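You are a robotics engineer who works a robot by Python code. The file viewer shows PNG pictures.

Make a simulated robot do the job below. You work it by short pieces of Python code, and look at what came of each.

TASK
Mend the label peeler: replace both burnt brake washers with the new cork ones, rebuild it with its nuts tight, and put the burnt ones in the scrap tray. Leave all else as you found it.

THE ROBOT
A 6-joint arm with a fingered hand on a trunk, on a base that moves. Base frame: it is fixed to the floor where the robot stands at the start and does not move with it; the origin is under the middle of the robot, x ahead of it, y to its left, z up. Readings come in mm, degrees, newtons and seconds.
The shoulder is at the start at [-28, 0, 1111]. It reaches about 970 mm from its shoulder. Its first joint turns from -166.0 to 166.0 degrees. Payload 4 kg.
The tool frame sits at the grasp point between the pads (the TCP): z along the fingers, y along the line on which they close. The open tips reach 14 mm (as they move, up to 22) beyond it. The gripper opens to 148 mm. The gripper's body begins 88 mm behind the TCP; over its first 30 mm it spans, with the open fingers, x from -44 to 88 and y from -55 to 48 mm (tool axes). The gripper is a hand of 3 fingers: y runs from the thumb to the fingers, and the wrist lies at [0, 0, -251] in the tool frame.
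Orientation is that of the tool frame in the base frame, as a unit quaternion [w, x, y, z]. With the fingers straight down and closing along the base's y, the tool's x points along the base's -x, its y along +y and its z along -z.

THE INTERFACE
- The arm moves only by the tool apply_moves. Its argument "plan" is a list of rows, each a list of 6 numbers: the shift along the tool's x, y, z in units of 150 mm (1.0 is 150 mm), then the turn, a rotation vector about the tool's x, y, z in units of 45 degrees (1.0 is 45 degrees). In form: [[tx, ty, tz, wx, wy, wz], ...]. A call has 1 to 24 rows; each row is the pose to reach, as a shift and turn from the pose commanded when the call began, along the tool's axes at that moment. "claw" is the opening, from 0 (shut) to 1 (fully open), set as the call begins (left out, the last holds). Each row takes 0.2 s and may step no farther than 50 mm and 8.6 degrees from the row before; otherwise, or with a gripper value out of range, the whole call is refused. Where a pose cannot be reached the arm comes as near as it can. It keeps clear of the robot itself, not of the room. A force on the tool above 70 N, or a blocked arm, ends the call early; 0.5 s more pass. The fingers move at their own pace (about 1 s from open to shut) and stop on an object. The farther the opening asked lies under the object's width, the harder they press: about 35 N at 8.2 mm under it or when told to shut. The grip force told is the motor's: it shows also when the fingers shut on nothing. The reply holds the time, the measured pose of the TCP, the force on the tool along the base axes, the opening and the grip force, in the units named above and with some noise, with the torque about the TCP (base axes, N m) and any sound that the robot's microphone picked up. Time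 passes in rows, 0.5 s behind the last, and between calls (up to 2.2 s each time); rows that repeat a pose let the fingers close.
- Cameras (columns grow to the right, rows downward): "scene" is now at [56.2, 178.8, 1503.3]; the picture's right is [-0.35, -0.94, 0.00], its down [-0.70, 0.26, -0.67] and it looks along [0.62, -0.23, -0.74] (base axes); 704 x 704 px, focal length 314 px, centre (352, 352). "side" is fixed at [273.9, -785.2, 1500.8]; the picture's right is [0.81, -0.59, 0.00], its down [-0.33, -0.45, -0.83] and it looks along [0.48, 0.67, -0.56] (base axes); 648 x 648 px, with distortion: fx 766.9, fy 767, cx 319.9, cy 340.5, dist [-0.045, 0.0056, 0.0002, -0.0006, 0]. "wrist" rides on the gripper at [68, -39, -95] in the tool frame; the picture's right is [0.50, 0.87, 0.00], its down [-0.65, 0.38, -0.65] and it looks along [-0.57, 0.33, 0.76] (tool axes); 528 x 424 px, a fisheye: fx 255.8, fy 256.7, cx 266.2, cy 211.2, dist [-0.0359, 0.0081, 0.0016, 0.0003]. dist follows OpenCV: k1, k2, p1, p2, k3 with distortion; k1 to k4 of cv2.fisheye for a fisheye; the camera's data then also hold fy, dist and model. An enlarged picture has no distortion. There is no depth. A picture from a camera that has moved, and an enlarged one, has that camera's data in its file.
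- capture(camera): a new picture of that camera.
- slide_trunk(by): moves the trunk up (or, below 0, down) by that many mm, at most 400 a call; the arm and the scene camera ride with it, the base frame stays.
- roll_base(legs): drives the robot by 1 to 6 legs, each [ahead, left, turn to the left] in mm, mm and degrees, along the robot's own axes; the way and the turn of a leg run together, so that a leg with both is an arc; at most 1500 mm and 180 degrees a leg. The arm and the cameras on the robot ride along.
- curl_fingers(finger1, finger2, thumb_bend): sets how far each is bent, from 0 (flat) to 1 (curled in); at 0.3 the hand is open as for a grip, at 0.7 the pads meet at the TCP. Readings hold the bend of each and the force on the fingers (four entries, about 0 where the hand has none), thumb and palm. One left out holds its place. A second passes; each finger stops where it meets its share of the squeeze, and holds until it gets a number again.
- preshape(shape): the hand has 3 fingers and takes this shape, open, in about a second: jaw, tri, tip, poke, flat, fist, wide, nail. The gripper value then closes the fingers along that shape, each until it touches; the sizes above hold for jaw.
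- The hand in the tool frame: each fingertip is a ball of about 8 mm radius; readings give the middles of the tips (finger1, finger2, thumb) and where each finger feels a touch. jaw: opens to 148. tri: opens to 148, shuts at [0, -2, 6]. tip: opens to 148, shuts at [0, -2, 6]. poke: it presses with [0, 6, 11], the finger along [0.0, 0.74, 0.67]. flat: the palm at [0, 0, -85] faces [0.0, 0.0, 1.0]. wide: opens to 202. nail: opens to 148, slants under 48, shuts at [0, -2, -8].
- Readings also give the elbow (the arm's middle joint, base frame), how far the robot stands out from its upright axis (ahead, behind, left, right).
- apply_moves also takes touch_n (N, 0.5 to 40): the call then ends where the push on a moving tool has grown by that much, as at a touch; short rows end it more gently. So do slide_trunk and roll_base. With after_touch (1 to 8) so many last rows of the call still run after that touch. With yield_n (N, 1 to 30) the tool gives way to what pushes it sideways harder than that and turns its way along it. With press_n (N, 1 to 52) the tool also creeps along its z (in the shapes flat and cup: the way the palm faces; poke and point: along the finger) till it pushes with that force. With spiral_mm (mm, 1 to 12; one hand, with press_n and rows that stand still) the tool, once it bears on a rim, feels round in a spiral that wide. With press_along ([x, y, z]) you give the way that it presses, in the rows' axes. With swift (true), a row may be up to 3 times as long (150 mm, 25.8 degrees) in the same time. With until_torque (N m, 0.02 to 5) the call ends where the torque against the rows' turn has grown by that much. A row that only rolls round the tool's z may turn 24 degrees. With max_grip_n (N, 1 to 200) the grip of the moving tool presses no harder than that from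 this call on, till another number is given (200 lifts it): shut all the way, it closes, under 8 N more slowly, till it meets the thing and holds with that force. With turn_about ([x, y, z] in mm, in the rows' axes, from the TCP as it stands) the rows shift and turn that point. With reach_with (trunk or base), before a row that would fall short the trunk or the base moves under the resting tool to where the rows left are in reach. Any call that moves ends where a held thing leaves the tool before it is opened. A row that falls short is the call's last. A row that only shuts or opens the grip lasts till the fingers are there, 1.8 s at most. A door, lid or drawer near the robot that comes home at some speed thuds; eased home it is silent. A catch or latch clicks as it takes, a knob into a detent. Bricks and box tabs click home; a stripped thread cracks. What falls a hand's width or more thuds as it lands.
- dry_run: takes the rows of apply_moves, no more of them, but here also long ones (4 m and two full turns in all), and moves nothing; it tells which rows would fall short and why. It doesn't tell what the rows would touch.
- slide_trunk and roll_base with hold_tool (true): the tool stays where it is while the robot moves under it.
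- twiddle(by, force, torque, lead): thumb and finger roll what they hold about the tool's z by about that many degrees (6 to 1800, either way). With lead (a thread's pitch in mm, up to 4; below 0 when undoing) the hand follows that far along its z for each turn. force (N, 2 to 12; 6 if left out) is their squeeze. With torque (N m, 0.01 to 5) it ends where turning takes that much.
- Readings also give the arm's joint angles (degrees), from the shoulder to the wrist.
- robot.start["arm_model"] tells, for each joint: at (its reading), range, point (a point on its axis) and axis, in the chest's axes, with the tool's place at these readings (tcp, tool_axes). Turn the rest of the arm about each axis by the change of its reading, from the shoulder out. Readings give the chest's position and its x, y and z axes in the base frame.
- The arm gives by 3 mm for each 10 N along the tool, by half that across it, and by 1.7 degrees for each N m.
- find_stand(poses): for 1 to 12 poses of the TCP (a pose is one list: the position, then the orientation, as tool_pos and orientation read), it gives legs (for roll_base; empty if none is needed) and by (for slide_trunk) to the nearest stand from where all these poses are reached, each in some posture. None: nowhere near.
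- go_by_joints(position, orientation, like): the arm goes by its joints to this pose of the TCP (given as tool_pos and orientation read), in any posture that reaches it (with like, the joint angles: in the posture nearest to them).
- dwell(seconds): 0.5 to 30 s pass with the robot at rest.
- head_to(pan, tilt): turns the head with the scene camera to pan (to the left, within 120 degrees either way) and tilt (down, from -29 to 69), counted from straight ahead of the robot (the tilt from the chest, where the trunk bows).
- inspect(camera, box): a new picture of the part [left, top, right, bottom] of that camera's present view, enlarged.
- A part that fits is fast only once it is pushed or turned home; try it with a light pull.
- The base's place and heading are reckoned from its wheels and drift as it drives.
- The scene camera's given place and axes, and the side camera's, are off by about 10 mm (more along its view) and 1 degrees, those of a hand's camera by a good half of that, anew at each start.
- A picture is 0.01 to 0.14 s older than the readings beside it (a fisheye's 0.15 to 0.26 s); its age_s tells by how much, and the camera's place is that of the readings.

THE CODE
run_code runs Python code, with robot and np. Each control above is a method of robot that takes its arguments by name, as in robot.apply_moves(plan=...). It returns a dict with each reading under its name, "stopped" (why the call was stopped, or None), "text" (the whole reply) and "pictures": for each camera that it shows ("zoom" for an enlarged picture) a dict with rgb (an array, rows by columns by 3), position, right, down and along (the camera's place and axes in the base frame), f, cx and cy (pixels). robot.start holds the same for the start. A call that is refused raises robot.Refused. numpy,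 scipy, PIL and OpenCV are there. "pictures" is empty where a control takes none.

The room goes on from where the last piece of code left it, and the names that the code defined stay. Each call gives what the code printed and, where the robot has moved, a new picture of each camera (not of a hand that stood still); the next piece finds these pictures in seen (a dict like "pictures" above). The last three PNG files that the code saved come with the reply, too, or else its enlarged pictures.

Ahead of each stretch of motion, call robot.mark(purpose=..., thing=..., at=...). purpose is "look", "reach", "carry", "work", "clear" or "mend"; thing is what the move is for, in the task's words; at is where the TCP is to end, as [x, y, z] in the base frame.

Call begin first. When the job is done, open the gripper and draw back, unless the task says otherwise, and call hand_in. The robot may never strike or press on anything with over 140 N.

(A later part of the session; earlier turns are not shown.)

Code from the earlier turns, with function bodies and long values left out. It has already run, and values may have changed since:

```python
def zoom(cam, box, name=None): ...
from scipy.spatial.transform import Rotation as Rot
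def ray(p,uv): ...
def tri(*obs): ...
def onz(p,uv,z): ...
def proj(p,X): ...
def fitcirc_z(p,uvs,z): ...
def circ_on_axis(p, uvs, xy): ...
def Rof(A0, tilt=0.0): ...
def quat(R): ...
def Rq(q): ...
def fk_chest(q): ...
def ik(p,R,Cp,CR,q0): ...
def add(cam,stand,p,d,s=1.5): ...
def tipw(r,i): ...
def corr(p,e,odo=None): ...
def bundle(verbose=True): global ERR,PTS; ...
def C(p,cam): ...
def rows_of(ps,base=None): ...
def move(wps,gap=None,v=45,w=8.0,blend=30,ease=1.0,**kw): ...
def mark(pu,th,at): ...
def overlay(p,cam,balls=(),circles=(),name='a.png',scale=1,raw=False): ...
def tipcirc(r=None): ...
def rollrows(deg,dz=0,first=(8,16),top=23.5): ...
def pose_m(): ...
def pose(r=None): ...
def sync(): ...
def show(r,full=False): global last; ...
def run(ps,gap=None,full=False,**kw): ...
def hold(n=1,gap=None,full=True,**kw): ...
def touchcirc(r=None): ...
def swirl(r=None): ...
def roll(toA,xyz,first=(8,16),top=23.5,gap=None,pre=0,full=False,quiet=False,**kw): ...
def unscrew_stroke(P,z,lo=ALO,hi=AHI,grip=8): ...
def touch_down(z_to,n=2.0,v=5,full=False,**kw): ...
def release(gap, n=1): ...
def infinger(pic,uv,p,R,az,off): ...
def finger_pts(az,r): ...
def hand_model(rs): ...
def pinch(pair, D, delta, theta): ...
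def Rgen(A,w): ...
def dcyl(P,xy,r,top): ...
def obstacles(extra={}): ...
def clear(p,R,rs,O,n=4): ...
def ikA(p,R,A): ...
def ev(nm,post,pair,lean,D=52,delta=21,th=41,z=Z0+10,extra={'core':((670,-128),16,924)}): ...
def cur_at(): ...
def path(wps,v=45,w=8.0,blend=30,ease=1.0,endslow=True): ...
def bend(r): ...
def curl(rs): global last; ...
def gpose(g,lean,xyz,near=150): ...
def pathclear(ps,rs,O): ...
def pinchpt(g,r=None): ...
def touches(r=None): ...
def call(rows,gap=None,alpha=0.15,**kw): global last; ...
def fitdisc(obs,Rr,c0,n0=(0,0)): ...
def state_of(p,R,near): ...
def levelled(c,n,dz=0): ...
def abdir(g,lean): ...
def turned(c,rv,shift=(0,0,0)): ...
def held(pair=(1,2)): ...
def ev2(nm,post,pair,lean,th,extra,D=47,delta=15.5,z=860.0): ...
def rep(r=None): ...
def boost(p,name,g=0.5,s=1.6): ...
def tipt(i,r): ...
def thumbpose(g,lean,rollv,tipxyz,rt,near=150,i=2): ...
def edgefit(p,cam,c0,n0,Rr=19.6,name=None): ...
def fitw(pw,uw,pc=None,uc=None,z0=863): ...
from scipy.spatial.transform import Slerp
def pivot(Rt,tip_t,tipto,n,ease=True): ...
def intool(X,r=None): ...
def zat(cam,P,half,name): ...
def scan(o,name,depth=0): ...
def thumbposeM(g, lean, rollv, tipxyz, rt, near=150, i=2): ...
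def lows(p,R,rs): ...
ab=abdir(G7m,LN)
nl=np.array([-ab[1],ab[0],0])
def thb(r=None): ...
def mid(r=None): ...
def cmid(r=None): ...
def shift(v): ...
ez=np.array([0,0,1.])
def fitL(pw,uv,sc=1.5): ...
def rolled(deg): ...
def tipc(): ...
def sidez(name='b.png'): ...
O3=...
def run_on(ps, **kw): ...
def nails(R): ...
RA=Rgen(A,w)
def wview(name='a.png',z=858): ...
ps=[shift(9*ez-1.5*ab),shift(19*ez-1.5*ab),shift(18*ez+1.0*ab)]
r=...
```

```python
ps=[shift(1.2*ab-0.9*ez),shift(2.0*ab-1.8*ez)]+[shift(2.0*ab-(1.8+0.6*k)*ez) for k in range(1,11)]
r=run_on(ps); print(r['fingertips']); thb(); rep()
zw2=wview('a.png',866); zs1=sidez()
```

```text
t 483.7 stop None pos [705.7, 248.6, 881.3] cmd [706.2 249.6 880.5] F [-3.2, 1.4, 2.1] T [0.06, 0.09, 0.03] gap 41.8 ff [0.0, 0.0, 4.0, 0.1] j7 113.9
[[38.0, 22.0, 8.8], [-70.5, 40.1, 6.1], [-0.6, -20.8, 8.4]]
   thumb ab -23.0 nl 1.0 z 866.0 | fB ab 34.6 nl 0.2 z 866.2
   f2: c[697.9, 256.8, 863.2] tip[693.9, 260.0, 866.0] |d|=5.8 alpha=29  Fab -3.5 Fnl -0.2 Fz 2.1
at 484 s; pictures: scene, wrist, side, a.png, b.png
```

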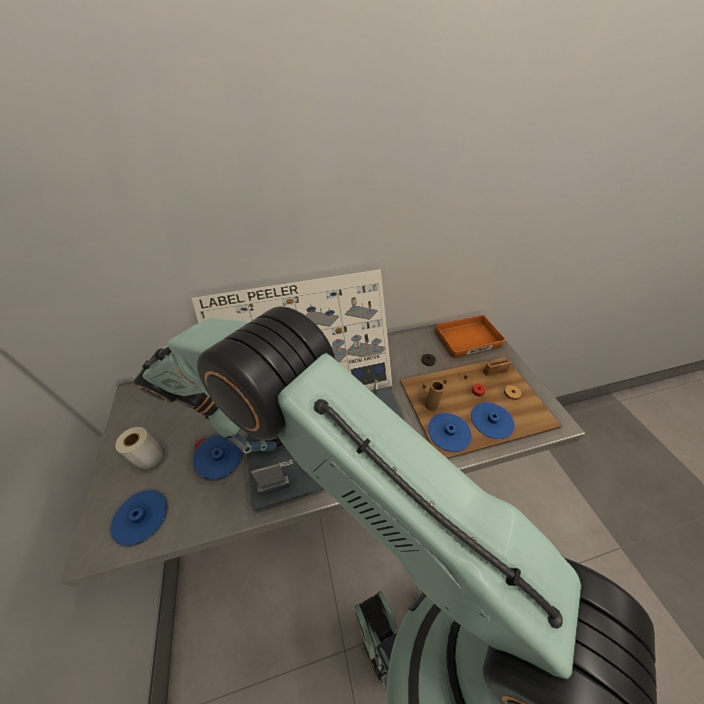

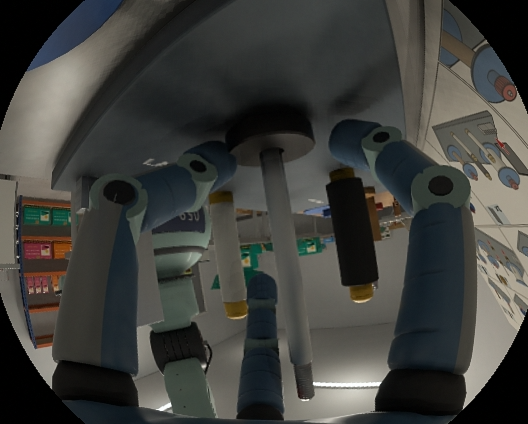

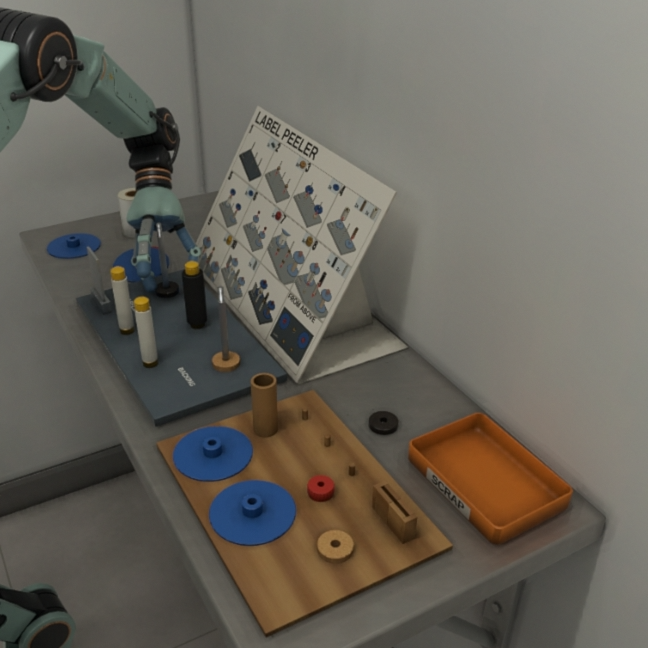

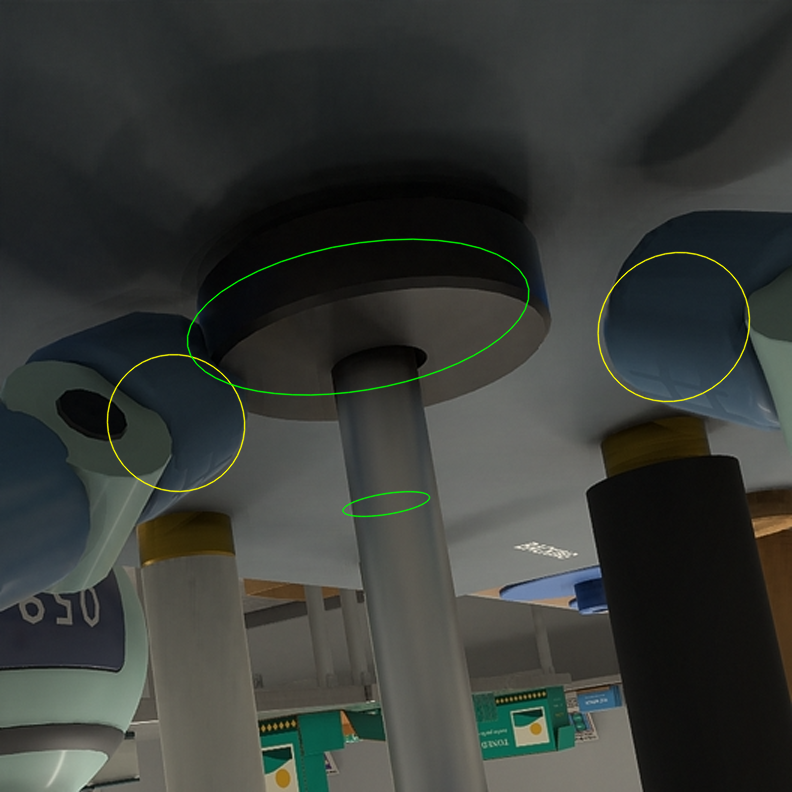

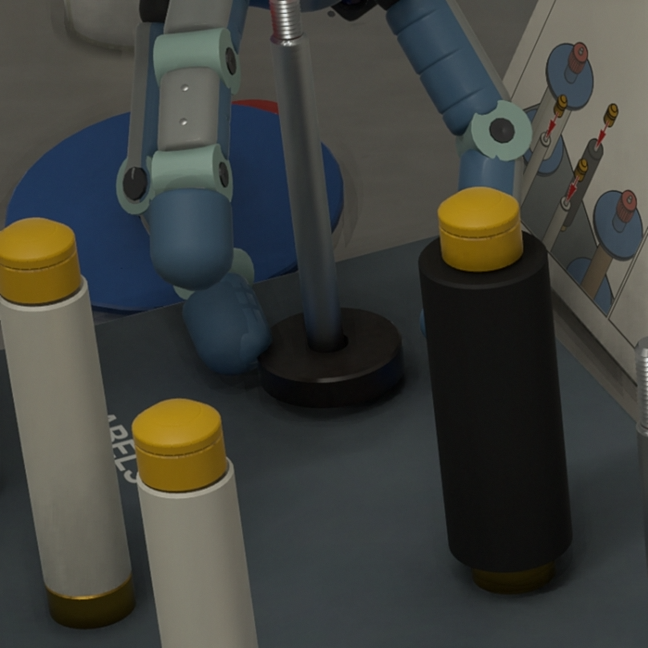

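```python
TT=np.array([-0.3,-20.5,8.3]); t0_=tipc(); R0=pose()[1]
def rp(deg,d): 
    Rk=Rot.from_rotvec(np.radians(deg)*nl).as_matrix()@R0; return (t0_+d-Rk@TT,Rk)
ps=[rp(a,-z*ez) for a,z in ((-3,0.2),(-7,0.6),(-11,1.2),(-15,1.9),(-17,2.6),(-17,3.2),(-17,3.8),(-17,4.4),(-17,5.0))]
print(pathclear(ps,[44,81,20],O3))
r=run_on(ps); print(r['fingertips']); thb(); rep()
zw2=wview('a.png',864); zs1=sidez()
```

```text
(8.6, 'f2', 'Lpost', 0)
t 485.8 stop None pos [699.7, 251.3, 878.7] cmd [701.6 252.  879.3] F [-4.0, 2.7, 2.3] T [0.06, 0.11, 0.0] gap 41.4 ff [0.0, 0.0, 5.5, 0.0] j7 132.5
[[38.0, 22.0, 8.8], [-70.5, 40.1, 6.1], [0.0, -19.9, 8.2]]
   thumb ab -23.5 nl 0.5 z 860.0 | fB ab 30.6 nl 0.1 z 876.5
   f2: c[698.1, 256.8, 859.2] tip[693.3, 259.9, 860.0] |d|=5.8 alpha=8  Fab -4.8 Fnl 0.6 Fz 2.3
at 486 s; pictures: scene, wrist, side, a.png, b.png
```

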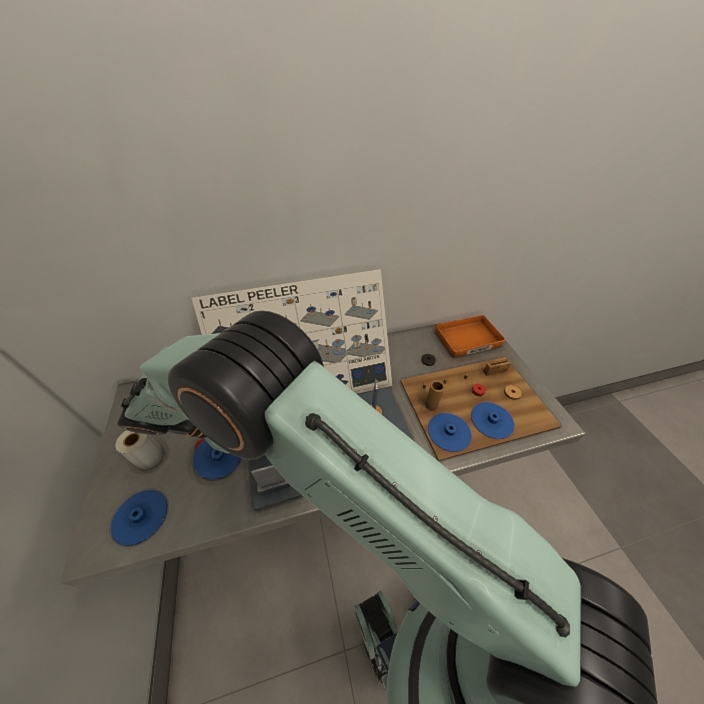

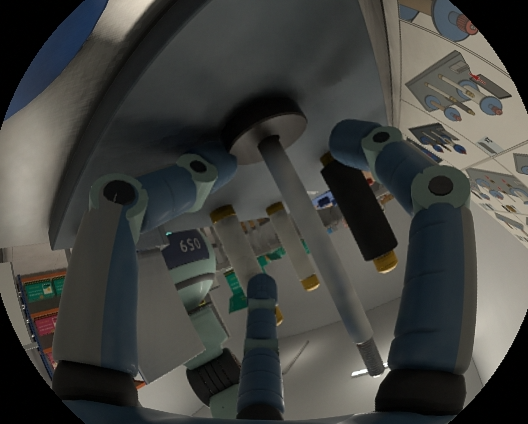

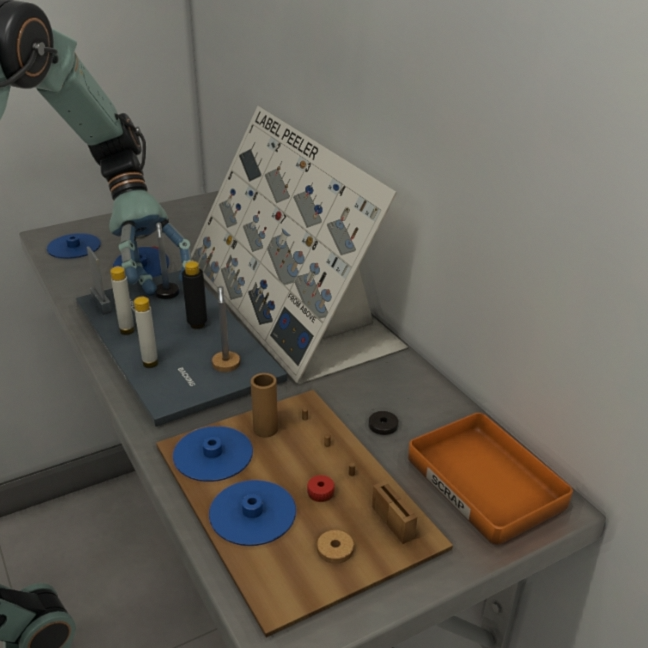

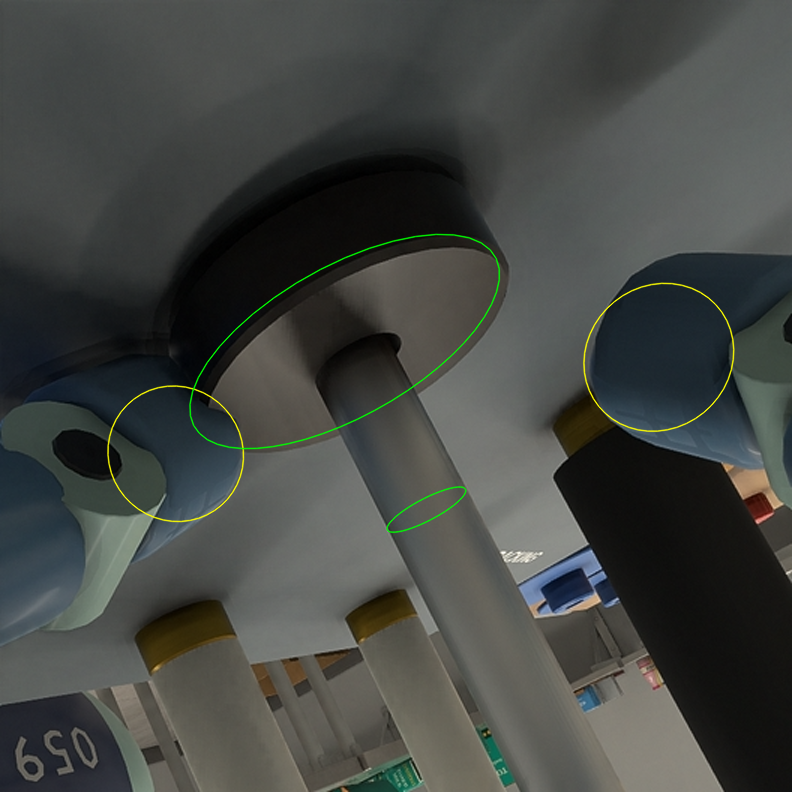

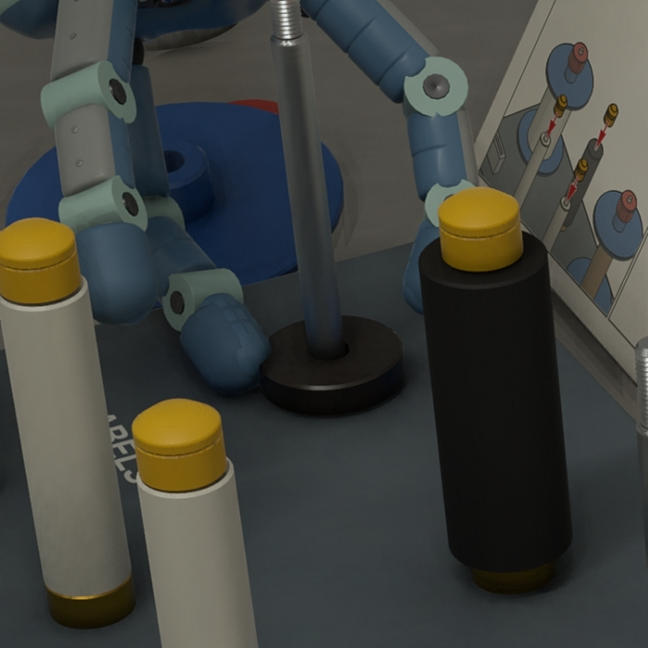

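```python
ps=[shift(3.0*ez+0.3*ab),shift(6.5*ez+0.6*ab)]
r=run_on(ps); print(r['fingertips']); thb(); rep()
zw2=wview('c.png',864); zs1=sidez('b.png')
```

```text
t 486.5 stop None pos [701.9, 250.5, 887.0] cmd [702.1 251.7 885.8] F [-3.0, 1.7, -0.1] T [0.1, 0.07, -0.01] gap 41.9 ff [0.0, 0.0, 3.7, 0.0] j7 132.2
[[38.0, 22.0, 8.8], [-70.5, 40.1, 6.1], [0.6, -21.9, 8.7]]
   thumb ab -21.7 nl 1.9 z 866.5 | fB ab 32.9 nl 0.2 z 884.8
   f2: c[698.5, 255.7, 858.2] tip[695.5, 260.2, 866.5] |d|=9.9 alpha=57  Fab -3.4 Fnl 0.2 Fz -0.1
at 487 s; pictures: scene, wrist, side, c.png, b.png
```

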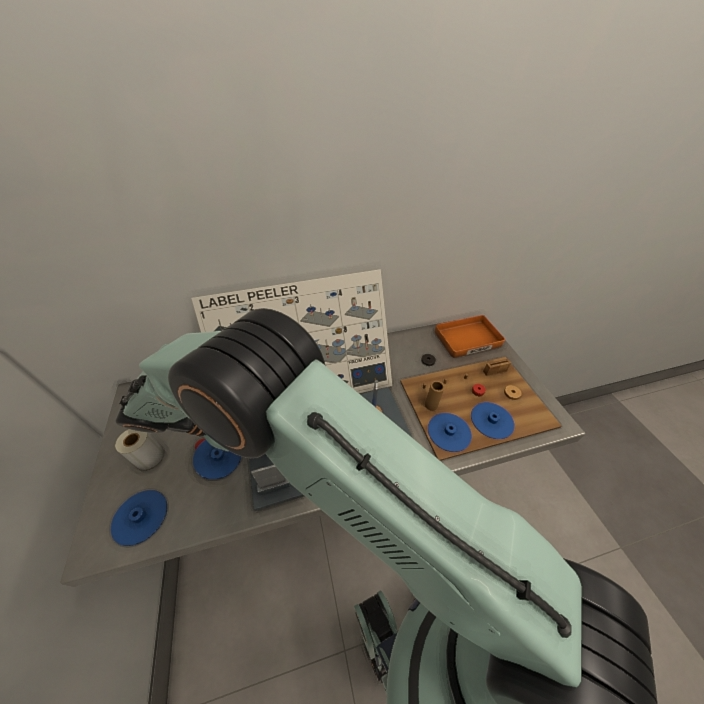

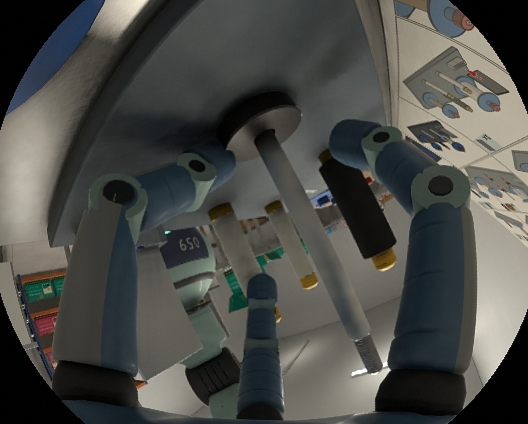

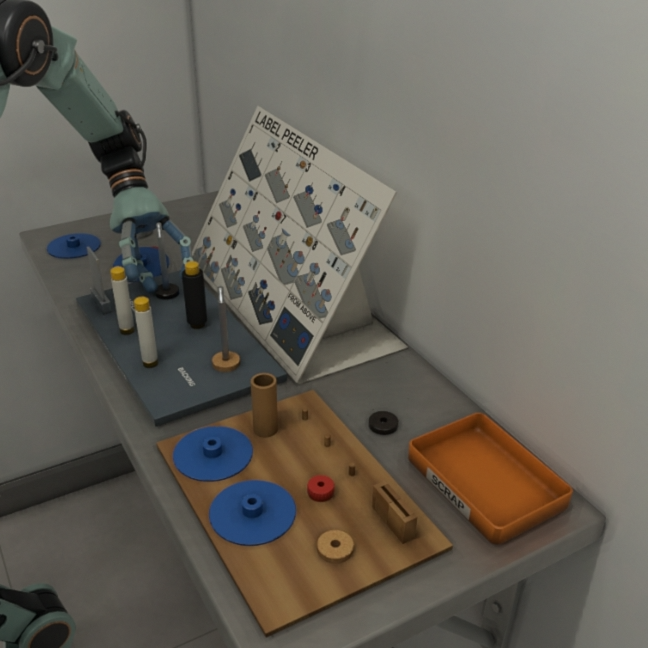

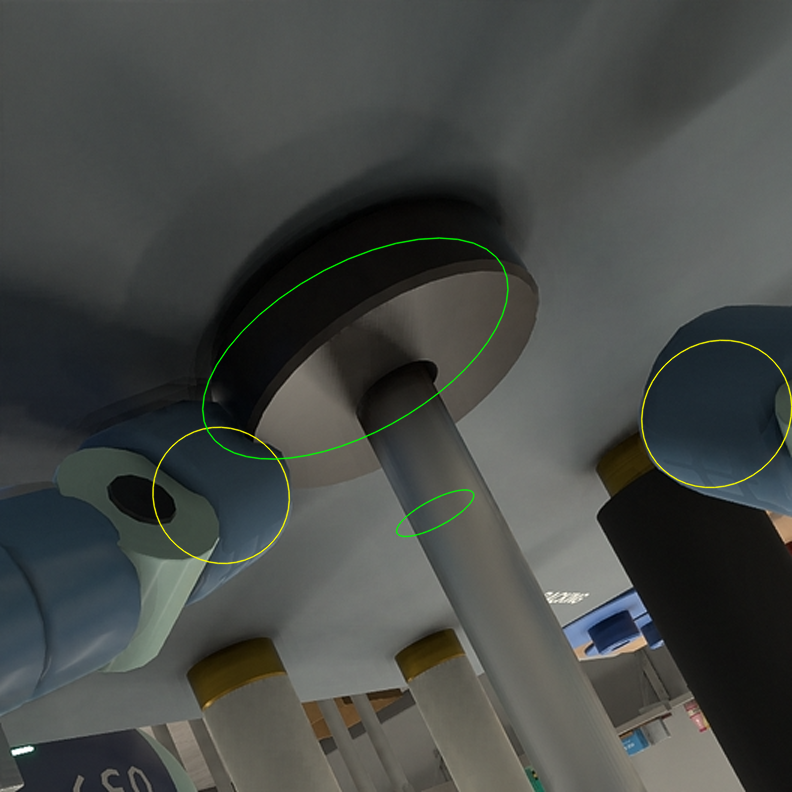

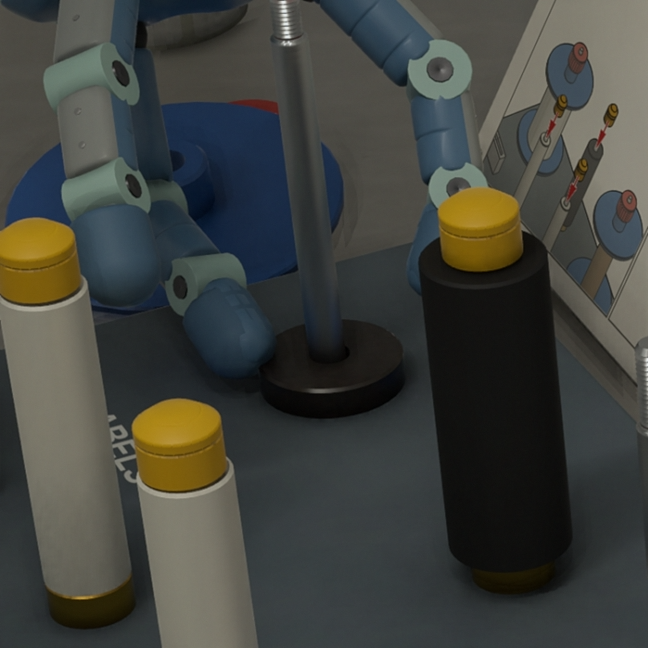

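```python
mark('mend','left burnt washer',[703.5,250.9,870.3])
pA=np.array([698.0,253.7,874.0])   # both tips just over the base, thumb clear of the rim
S=Slerp([0,1],Rot.from_matrix([pose()[1],RA])); t0_=tipc(); t1_=pA+[0,0,6.5]+RA@TT
ps=[(t0_+(t1_-t0_)*s2-S(s).as_matrix()@TT,S(s).as_matrix()) for s,s2 in ((0.25,0.7),(0.65,1),(1,1))]
r=run(ps); thb()
r=curl([42.5,None,14.0]); thb()
ps=[(pA+d,RA) for d in (2*ez,-2.2*ez-0.3*ab,-3.4*ez+1.5*ab,-3.8*ez+4*ab,-3.9*ez+6.0*ab)]
r=run(ps,full=True); thb(); rep()
mark('work','left burnt washer',pose()[0]+[0,0,25])
r=curl([29.5,None,None]); thb(); rep(); mid(); print(r['finger_force'])
zw=wview()
```

```text
t 487.6 stop None pos [698.6, 251.9, 881.1] cmd [698.1 253.4 880.6] F [-0.1, 0.4, 0.4] T [-0.01, -0.02, 0.02] gap 41.3 ff [0.0, 0.0, 0.0, 0.0] j7 115.0
   thumb ab -28.7 nl 0.6 z 866.8 | fB ab 26.9 nl 2.2 z 868.4
t 488.5 stop None pos [697.4, 253.0, 880.7] cmd [698.1 253.4 880.6] F [0.8, 0.1, 0.8] T [-0.02, 0.01, 0.0] gap 38.1 ff [0.0, 0.1, 0.1, 0.0] j7 115.1
  bend [0.51, 0.31, 0.66] tips [[38.2, 21.9, 5.5], [-70.5, 40.1, 6.1], [-0.2, -15.9, 5.3]] touch None q [-35.5, 52.7, 0.0, 71.6, -22.0, 87.5, 115.1]
  r [44.  81.1 15.9]
   thumb ab -28.5 nl 0.9 z 869.7 | fB ab 25.3 nl 2.6 z 868.0
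t 490.0 stop None pos [701.1, 252.0, 872.7] cmd [703.3 251.  870.1] F [-4.4, 1.0, 10.0] T [-0.11, -0.19, -0.03] gap 36.3 ff [8.6, 0.0, 3.9, 0.0] j7 115.0
  bend [0.52, 0.31, 0.66] tips [[36.0, 21.2, 6.5], [-70.5, 40.1, 6.1], [-0.2, -15.9, 5.3]] touch [[38.5, 17.5, 15.1], None, [5.3, -15.4, 11.1]] q [-35.1, 54.0, 0.0, 70.4, -22.3, 87.3, 115.0]
   thumb ab -24.7 nl 1.6 z 861.6 | fB ab 27.1 nl 1.9 z 860.3
   f0: c[737.1, 236.4, 850.9] tip[739.0, 238.1, 860.3] |d|=9.7 alpha=75 | f2: c[696.0, 258.6, 854.8] tip[692.7, 261.4, 861.6] |d|=8.1 alpha=58  Fab -4.4 Fnl -1.1 Fz 10.0
t 491.1 stop None pos [703.0, 253.8, 873.0] cmd [703.3 251.  870.1] F [-0.6, 5.6, 10.9] T [0.12, 0.03, -0.03] gap 32.2 ff [6.0, 0.0, 17.3, 0.1] j7 114.6
  bend [0.54, 0.31, 0.68] tips [[29.7, 21.8, 9.3], [-70.5, 40.1, 6.1], [0.1, -13.8, 6.6]] touch [[28.2, 17.4, 9.9], None, [4.1, -13.2, 12.3]] q [-35.1, 54.1, 0.0, 70.0, -22.1, 87.4, 114.6]
  r [36.8 81.1 13.8]
   thumb ab -22.2 nl 2.4 z 861.8 | fB ab 24.1 nl -1.2 z 861.5
   f0: c[731.6, 239.6, 859.8] tip[734.9, 236.7, 861.5] |d|=4.7 alpha=21 | f2: c[697.4, 257.8, 855.8] tip[695.3, 260.9, 861.8] |d|=7.1 alpha=58  Fab -3.1 Fnl 4.7 Fz 10.9
   mid ab 1.0 nl 0.6 z 861.6 |AB| 46.4 dz(fB-th) -0.3
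11.5
at 491 s; pictures: scene, wrist, side, a.png
```

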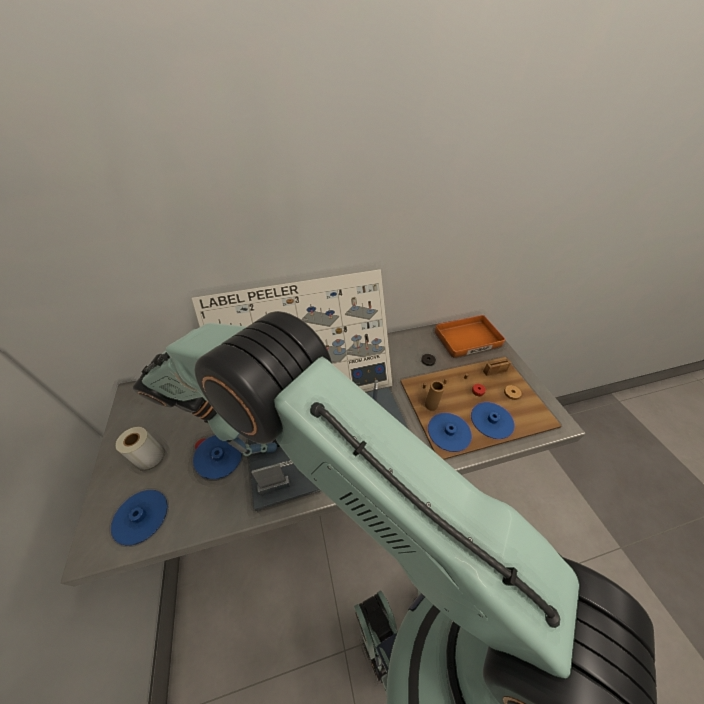

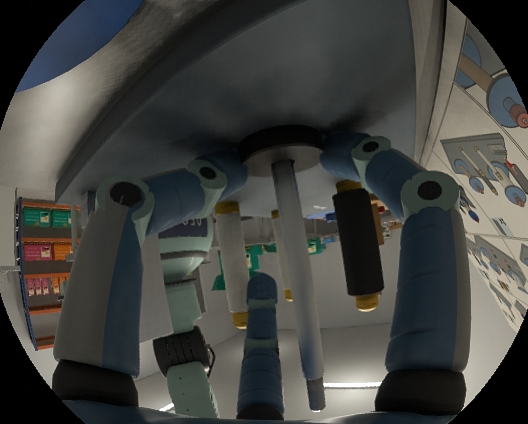

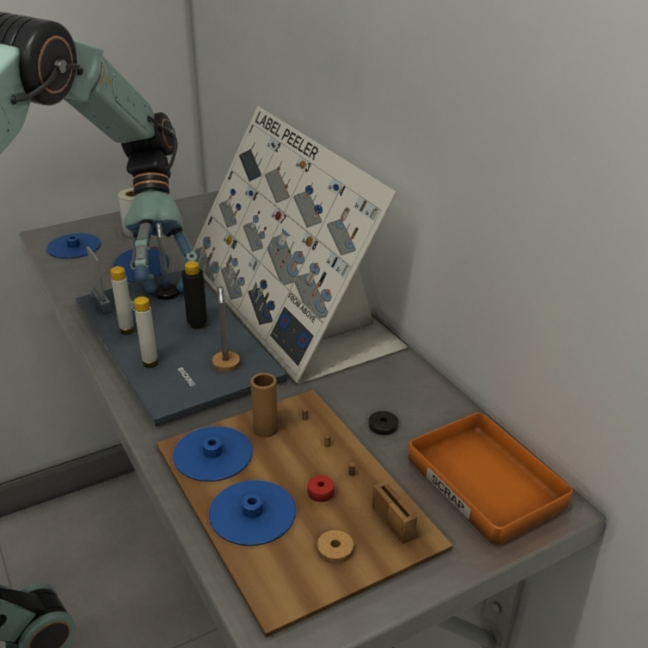

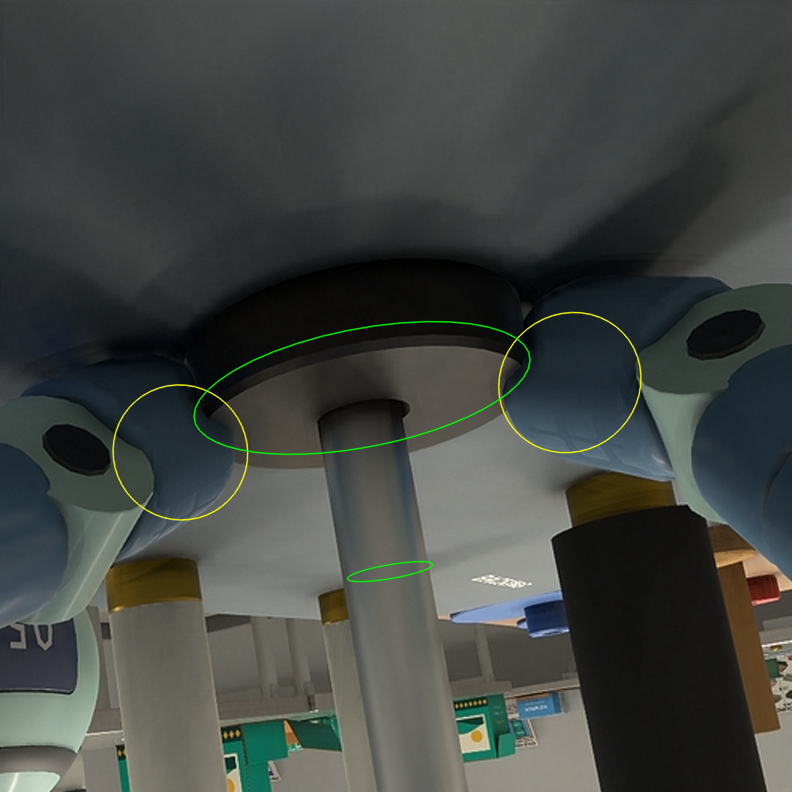

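```python
ps=[shift(11*ez-1.2*ab),shift(26*ez-0.8*ab),shift(33*ez+1.0*ab)]
r=call(rows_of(ps)); show(r,True); thb(); rep()
zw1=wview('c.png',880); zs1=sidez()
```

```text
t 492.5 stop stopped in row 3: the held thing left the tool; the commanded pose is now the measured one pos [704.9, 248.9, 903.9] cmd [704.9 248.9 903.9] F [-0.3, 0.3, 0.3] T [-0.03, 0.02, 0.01] gap 17.1 ff [0.2, 0.1, 0.0, 0.0] j7 113.8
  bend [0.63, 0.31, 0.65] tips [[16.1, 12.0, 7.7], [-70.5, 40.1, 6.1], [0.6, -16.3, 6.0]] touch None q [-35.0, 51.1, 0.0, 70.8, -22.2, 89.6, 113.8]
   thumb ab -19.7 nl 0.8 z 891.8 | fB ab 11.6 nl -6.2 z 895.7
     Fab -0.4 Fnl 0.1 Fz 0.3
at 492 s; pictures: scene, wrist, side, c.png, b.png
```

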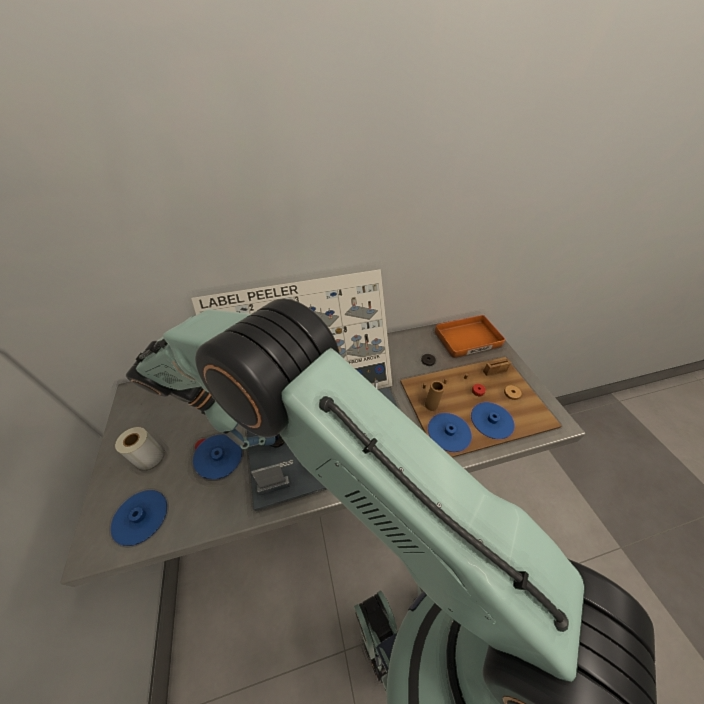

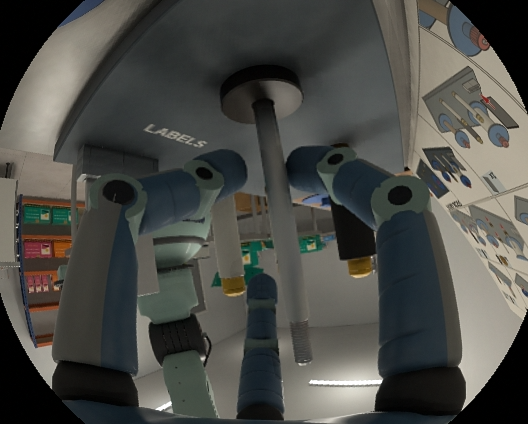

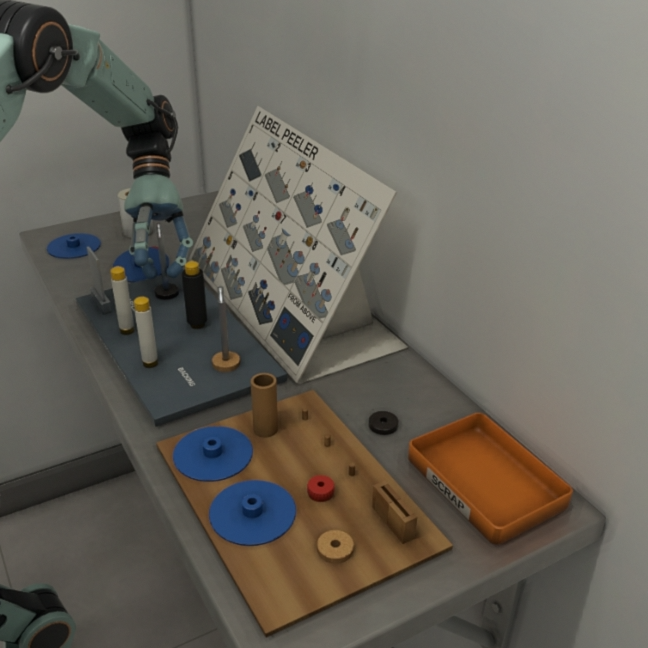

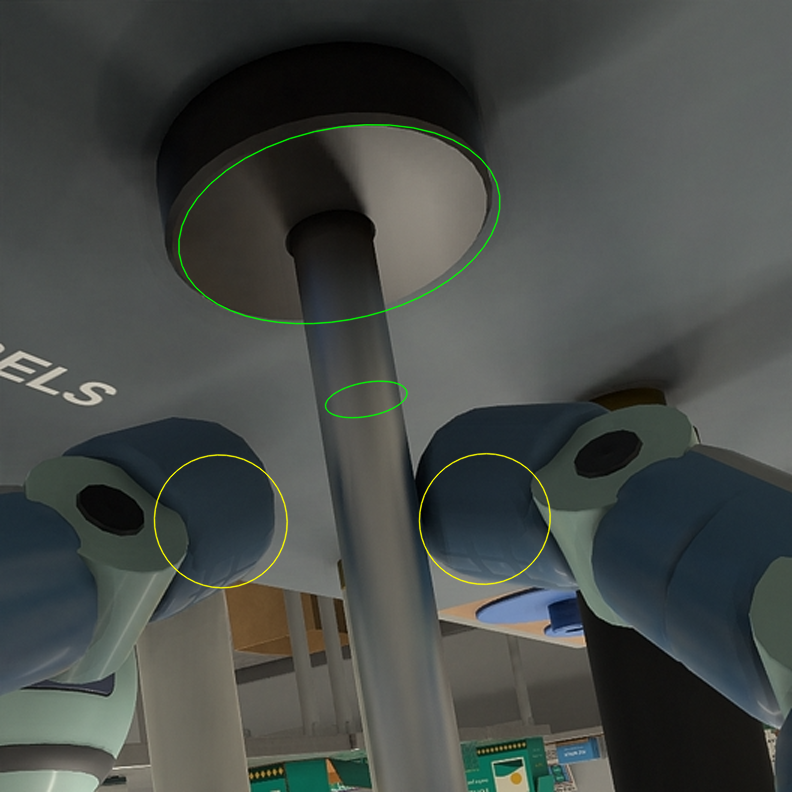

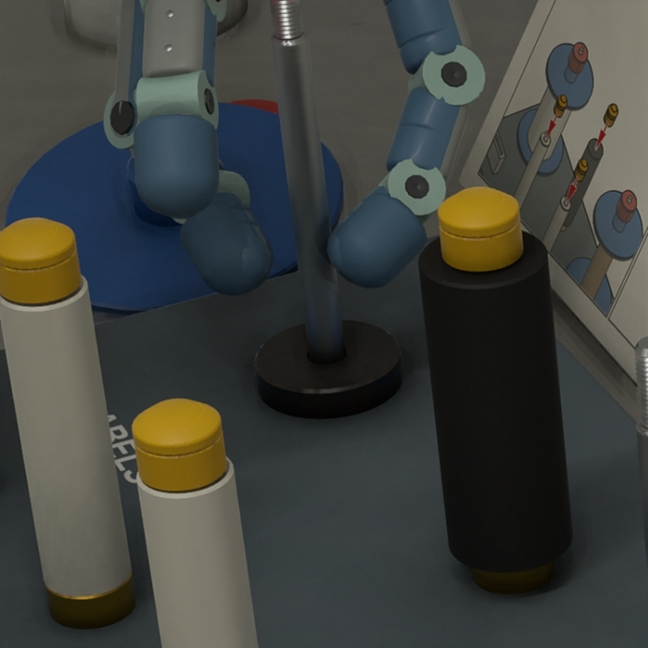

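```python
mark('mend','left burnt washer',[703.5,250.9,870.3])
r=curl([46,None,14.5]); 
ps=[(pA+d,RA) for d in (22*ez+2*ab,11*ez,3*ez,0*ez)]
r=run(ps,max_grip_n=9,full=True); thb(); rep()
if r['bend'][0]>0.5: r=hold(2)
r=curl([41,None,None]); thb(); rep()
ps=[(pA+d,RA) for d in (-2.2*ez-0.3*ab,-3.2*ez+1.5*ab,-3.4*ez+4*ab,-3.6*ez+6.2*ab)]
r=run(ps,max_grip_n=26,full=True); thb(); rep()
mark('work','left burnt washer',pose()[0]+[0,0,19])
r=curl([29.5,None,None]); thb(); rep(); mid(); print(r['finger_force'])
zw=wview()
```

```text
t 493.6 stop None pos [704.8, 248.9, 903.8] cmd [704.9 248.9 903.9] F [-0.1, 0.1, -0.3] T [0.0, -0.02, 0.02] gap 40.0 ff [0.1, 0.1, 0.1, 0.1] j7 113.8
  bend [0.5, 0.31, 0.66] tips [[40.3, 22.6, 5.9], [-70.5, 40.1, 6.1], [-0.5, -15.2, 6.6]] touch None q [-35.0, 51.1, 0.0, 70.8, -22.2, 89.6, 113.8]
  r [46.2 81.1 15.2]
t 494.9 stop None pos [698.7, 256.2, 874.0] cmd [698.  253.7 874. ] F [-0.3, 0.2, 2.0] T [0.0, -0.04, 0.01] gap 40.5 ff [1.5, 0.0, 0.1, 0.0] j7 115.3
  bend [0.49, 0.31, 0.66] tips [[40.3, 22.6, 5.9], [-70.5, 40.1, 6.1], [-0.5, -15.2, 6.6]] touch [[42.0, 20.5, 15.8], None, None] q [-35.5, 53.7, 0.0, 70.9, -22.1, 87.3, 115.3]
   thumb ab -28.5 nl 2.9 z 862.4 | fB ab 27.0 nl 6.7 z 860.5
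   f0: c[738.8, 238.6, 851.3] tip[741.1, 242.4, 860.5] |d|=10.2 alpha=64  Fab -0.4 Fnl 0.0 Fz 2.0
t 495.9 stop None pos [699.5, 254.7, 874.7] cmd [698.  253.7 874. ] F [2.7, -0.3, 0.3] T [-0.06, -0.08, 0.03] gap 36.3 ff [3.0, 0.0, 0.0, 0.0] j7 115.3
  bend [0.52, 0.31, 0.66] tips [[35.9, 20.8, 6.9], [-70.5, 40.1, 6.1], [-0.5, -15.2, 6.6]] touch [[33.4, 16.5, 10.6], None, None] q [-35.5, 53.7, 0.0, 70.9, -22.1, 87.2, 115.3]
  r [41.5 81.1 15.2]
   thumb ab -27.1 nl 1.9 z 863.1 | fB ab 24.1 nl 3.6 z 861.7
   f0: c[732.1, 241.7, 858.2] tip[737.1, 241.0, 861.7] |d|=6.1 alpha=35  Fab 2.5 Fnl 1.0 Fz 0.3
t 497.2 stop None pos [703.0, 253.8, 873.4] cmd [703.5 250.9 870.4] F [-2.9, 2.6, 14.6] T [-0.05, -0.16, 0.01] gap 34.1 ff [10.9, 0.0, 10.2, 0.0] j7 114.9
  bend [0.53, 0.31, 0.66] tips [[34.2, 19.2, 6.8], [-70.5, 40.1, 6.1], [-0.1, -17.5, 6.7]] touch [[34.3, 15.4, 14.3], None, [3.7, -16.3, 13.5]] q [-35.2, 54.0, 0.0, 70.2, -22.3, 87.4, 114.9]
   thumb ab -24.9 nl 4.0 z 860.5 | fB ab 25.3 nl 4.4 z 860.7
   f0: c[734.8, 239.7, 853.3] tip[738.5, 241.1, 860.7] |d|=8.4 alpha=62 | f2: c[695.4, 259.4, 854.1] tip[693.6, 263.6, 860.5] |d|=7.9 alpha=54  Fab -3.8 Fnl 1.0 Fz 14.6
t 498.1 stop None pos [701.9, 254.1, 872.0] cmd [703.5 250.9 870.4] F [-0.9, 4.2, 10.5] T [0.01, -0.12, 0.02] gap 32.7 ff [10.3, 0.0, 12.8, 0.0] j7 114.9
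  bend [0.54, 0.31, 0.66] tips [[33.3, 20.3, 7.3], [-70.5, 40.1, 6.1], [-0.3, -15.3, 5.9]] touch [[31.8, 16.9, 11.9], None, [2.8, -12.9, 10.8]] q [-35.2, 54.1, 0.0, 70.1, -22.3, 87.3, 114.9]
  r [39.  81.1 15.3]
   thumb ab -24.6 nl 3.1 z 860.8 | fB ab 24.4 nl 2.8 z 859.8
   f0: c[732.9, 239.8, 855.5] tip[737.0, 240.1, 859.8] |d|=5.9 alpha=46 | f2: c[695.8, 258.5, 856.7] tip[693.5, 262.6, 860.8] |d|=6.2 alpha=41  Fab -2.7 Fnl 3.3 Fz 10.5
   mid ab -0.1 nl 2.9 z 860.3 |AB| 49.0 dz(fB-th) -1.0
11.6
at 498 s; pictures: scene, wrist, side, a.png
```

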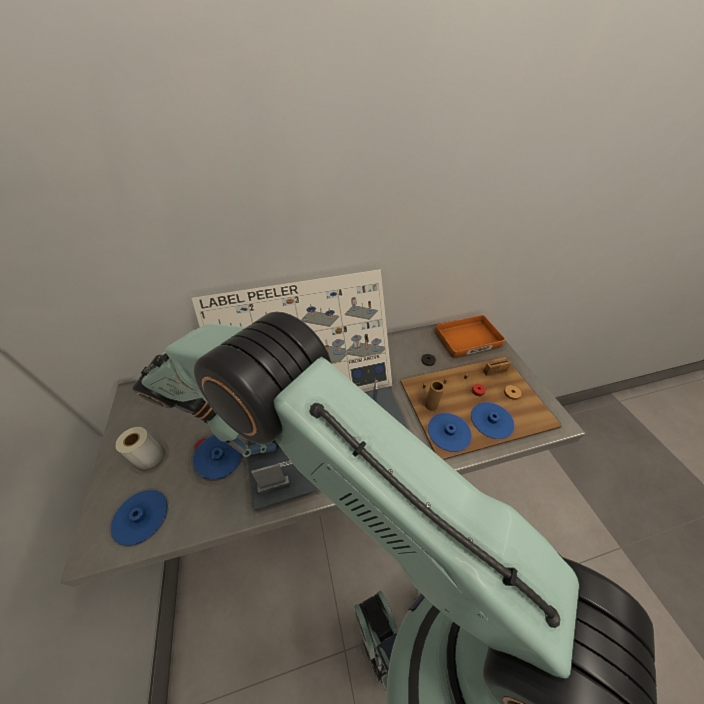

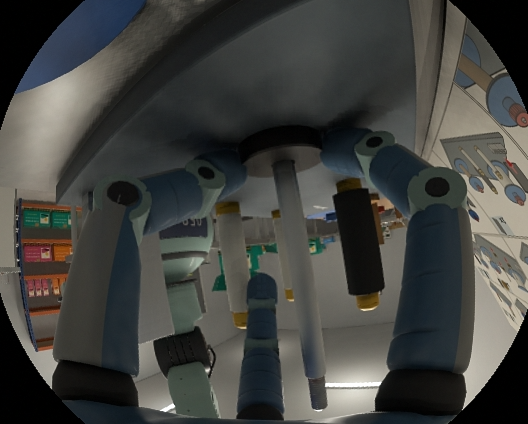

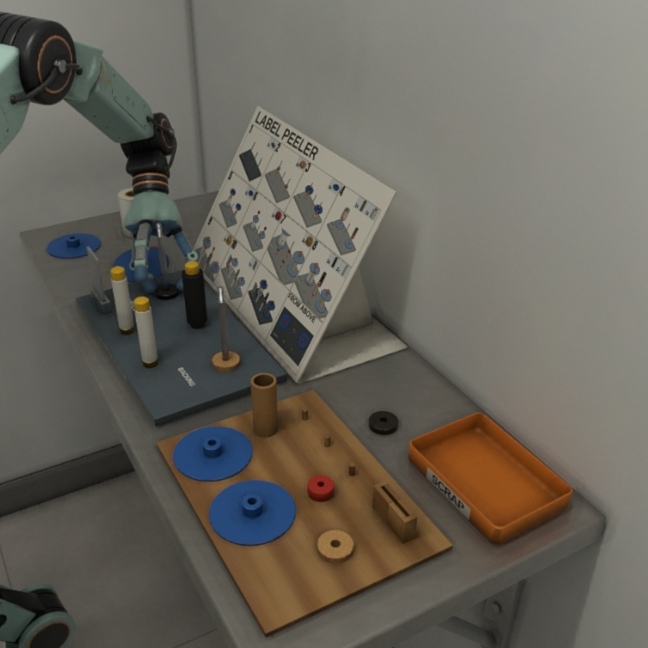

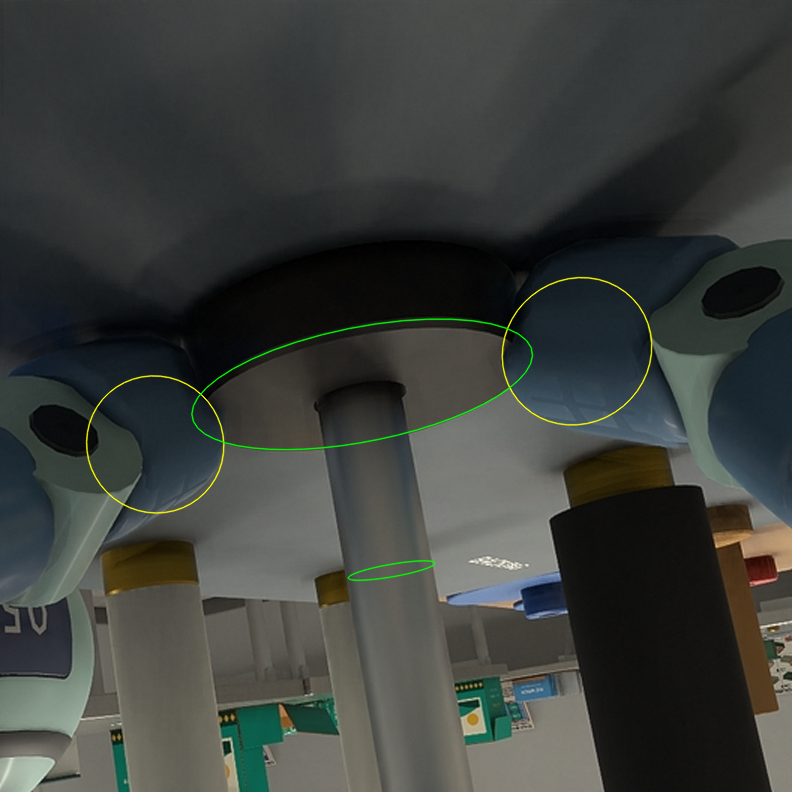

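```python
ps=[shift(10*ez-0.4*ab),shift(21*ez+0.2*ab),shift(20*ez+2.0*ab)]
r=call(rows_of(ps),max_grip_n=20); show(r,True); thb(); rep()
zw1=wview('c.png',870)
if r['finger forces'][4]>0.5:
    r=curl([44,None,None]); thb(); rep()
zw2=wview('a.png',868); zs1=sidez()
```

```text
t 499.1 stop None pos [705.2, 248.9, 889.0] cmd [705.3 249.8 890.2] F [0.7, 0.7, 0.2] T [0.03, -0.01, 0.0] gap 27.7 ff [3.1, 0.0, 3.0, 0.1] j7 114.1
  bend [0.56, 0.31, 0.64] tips [[31.0, 12.2, 6.4], [-70.5, 40.1, 6.1], [0.2, -17.5, 6.3]] touch [[31.8, 8.5, 14.7], None, [5.0, -19.1, 13.9]] q [-34.9, 52.5, 0.0, 70.4, -22.3, 88.7, 114.1]
   thumb ab -20.6 nl 1.1 z 876.3 | fB ab 22.1 nl 2.9 z 874.8
   f0: c[731.7, 239.5, 866.5] tip[735.0, 241.3, 874.8] |d|=9.1 alpha=66 | f2: c[697.4, 256.8, 867.6] tip[696.2, 259.1, 876.3] |d|=9.1 alpha=73  Fab 0.3 Fnl 0.9 Fz 0.2
t 500.0 stop None pos [705.2, 248.8, 888.8] cmd [705.3 249.8 890.2] F [0.7, 0.2, -0.2] T [0.01, 0.01, -0.04] gap 39.0 ff [0.0, 0.0, 0.0, 0.0] j7 114.1
  bend [0.5, 0.31, 0.66] tips [[40.3, 21.4, 6.2], [-70.5, 40.1, 6.1], [0.7, -14.9, 6.3]] touch None q [-34.9, 52.5, 0.0, 70.4, -22.3, 88.7, 114.1]
  r [45.6 81.1 14.9]
   thumb ab -18.3 nl 0.0 z 877.0 | fB ab 35.3 nl 3.4 z 874.5
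     Fab 0.5 Fnl 0.5 Fz -0.2
at 500 s; pictures: scene, wrist, side, c.png, a.png, b.png
```

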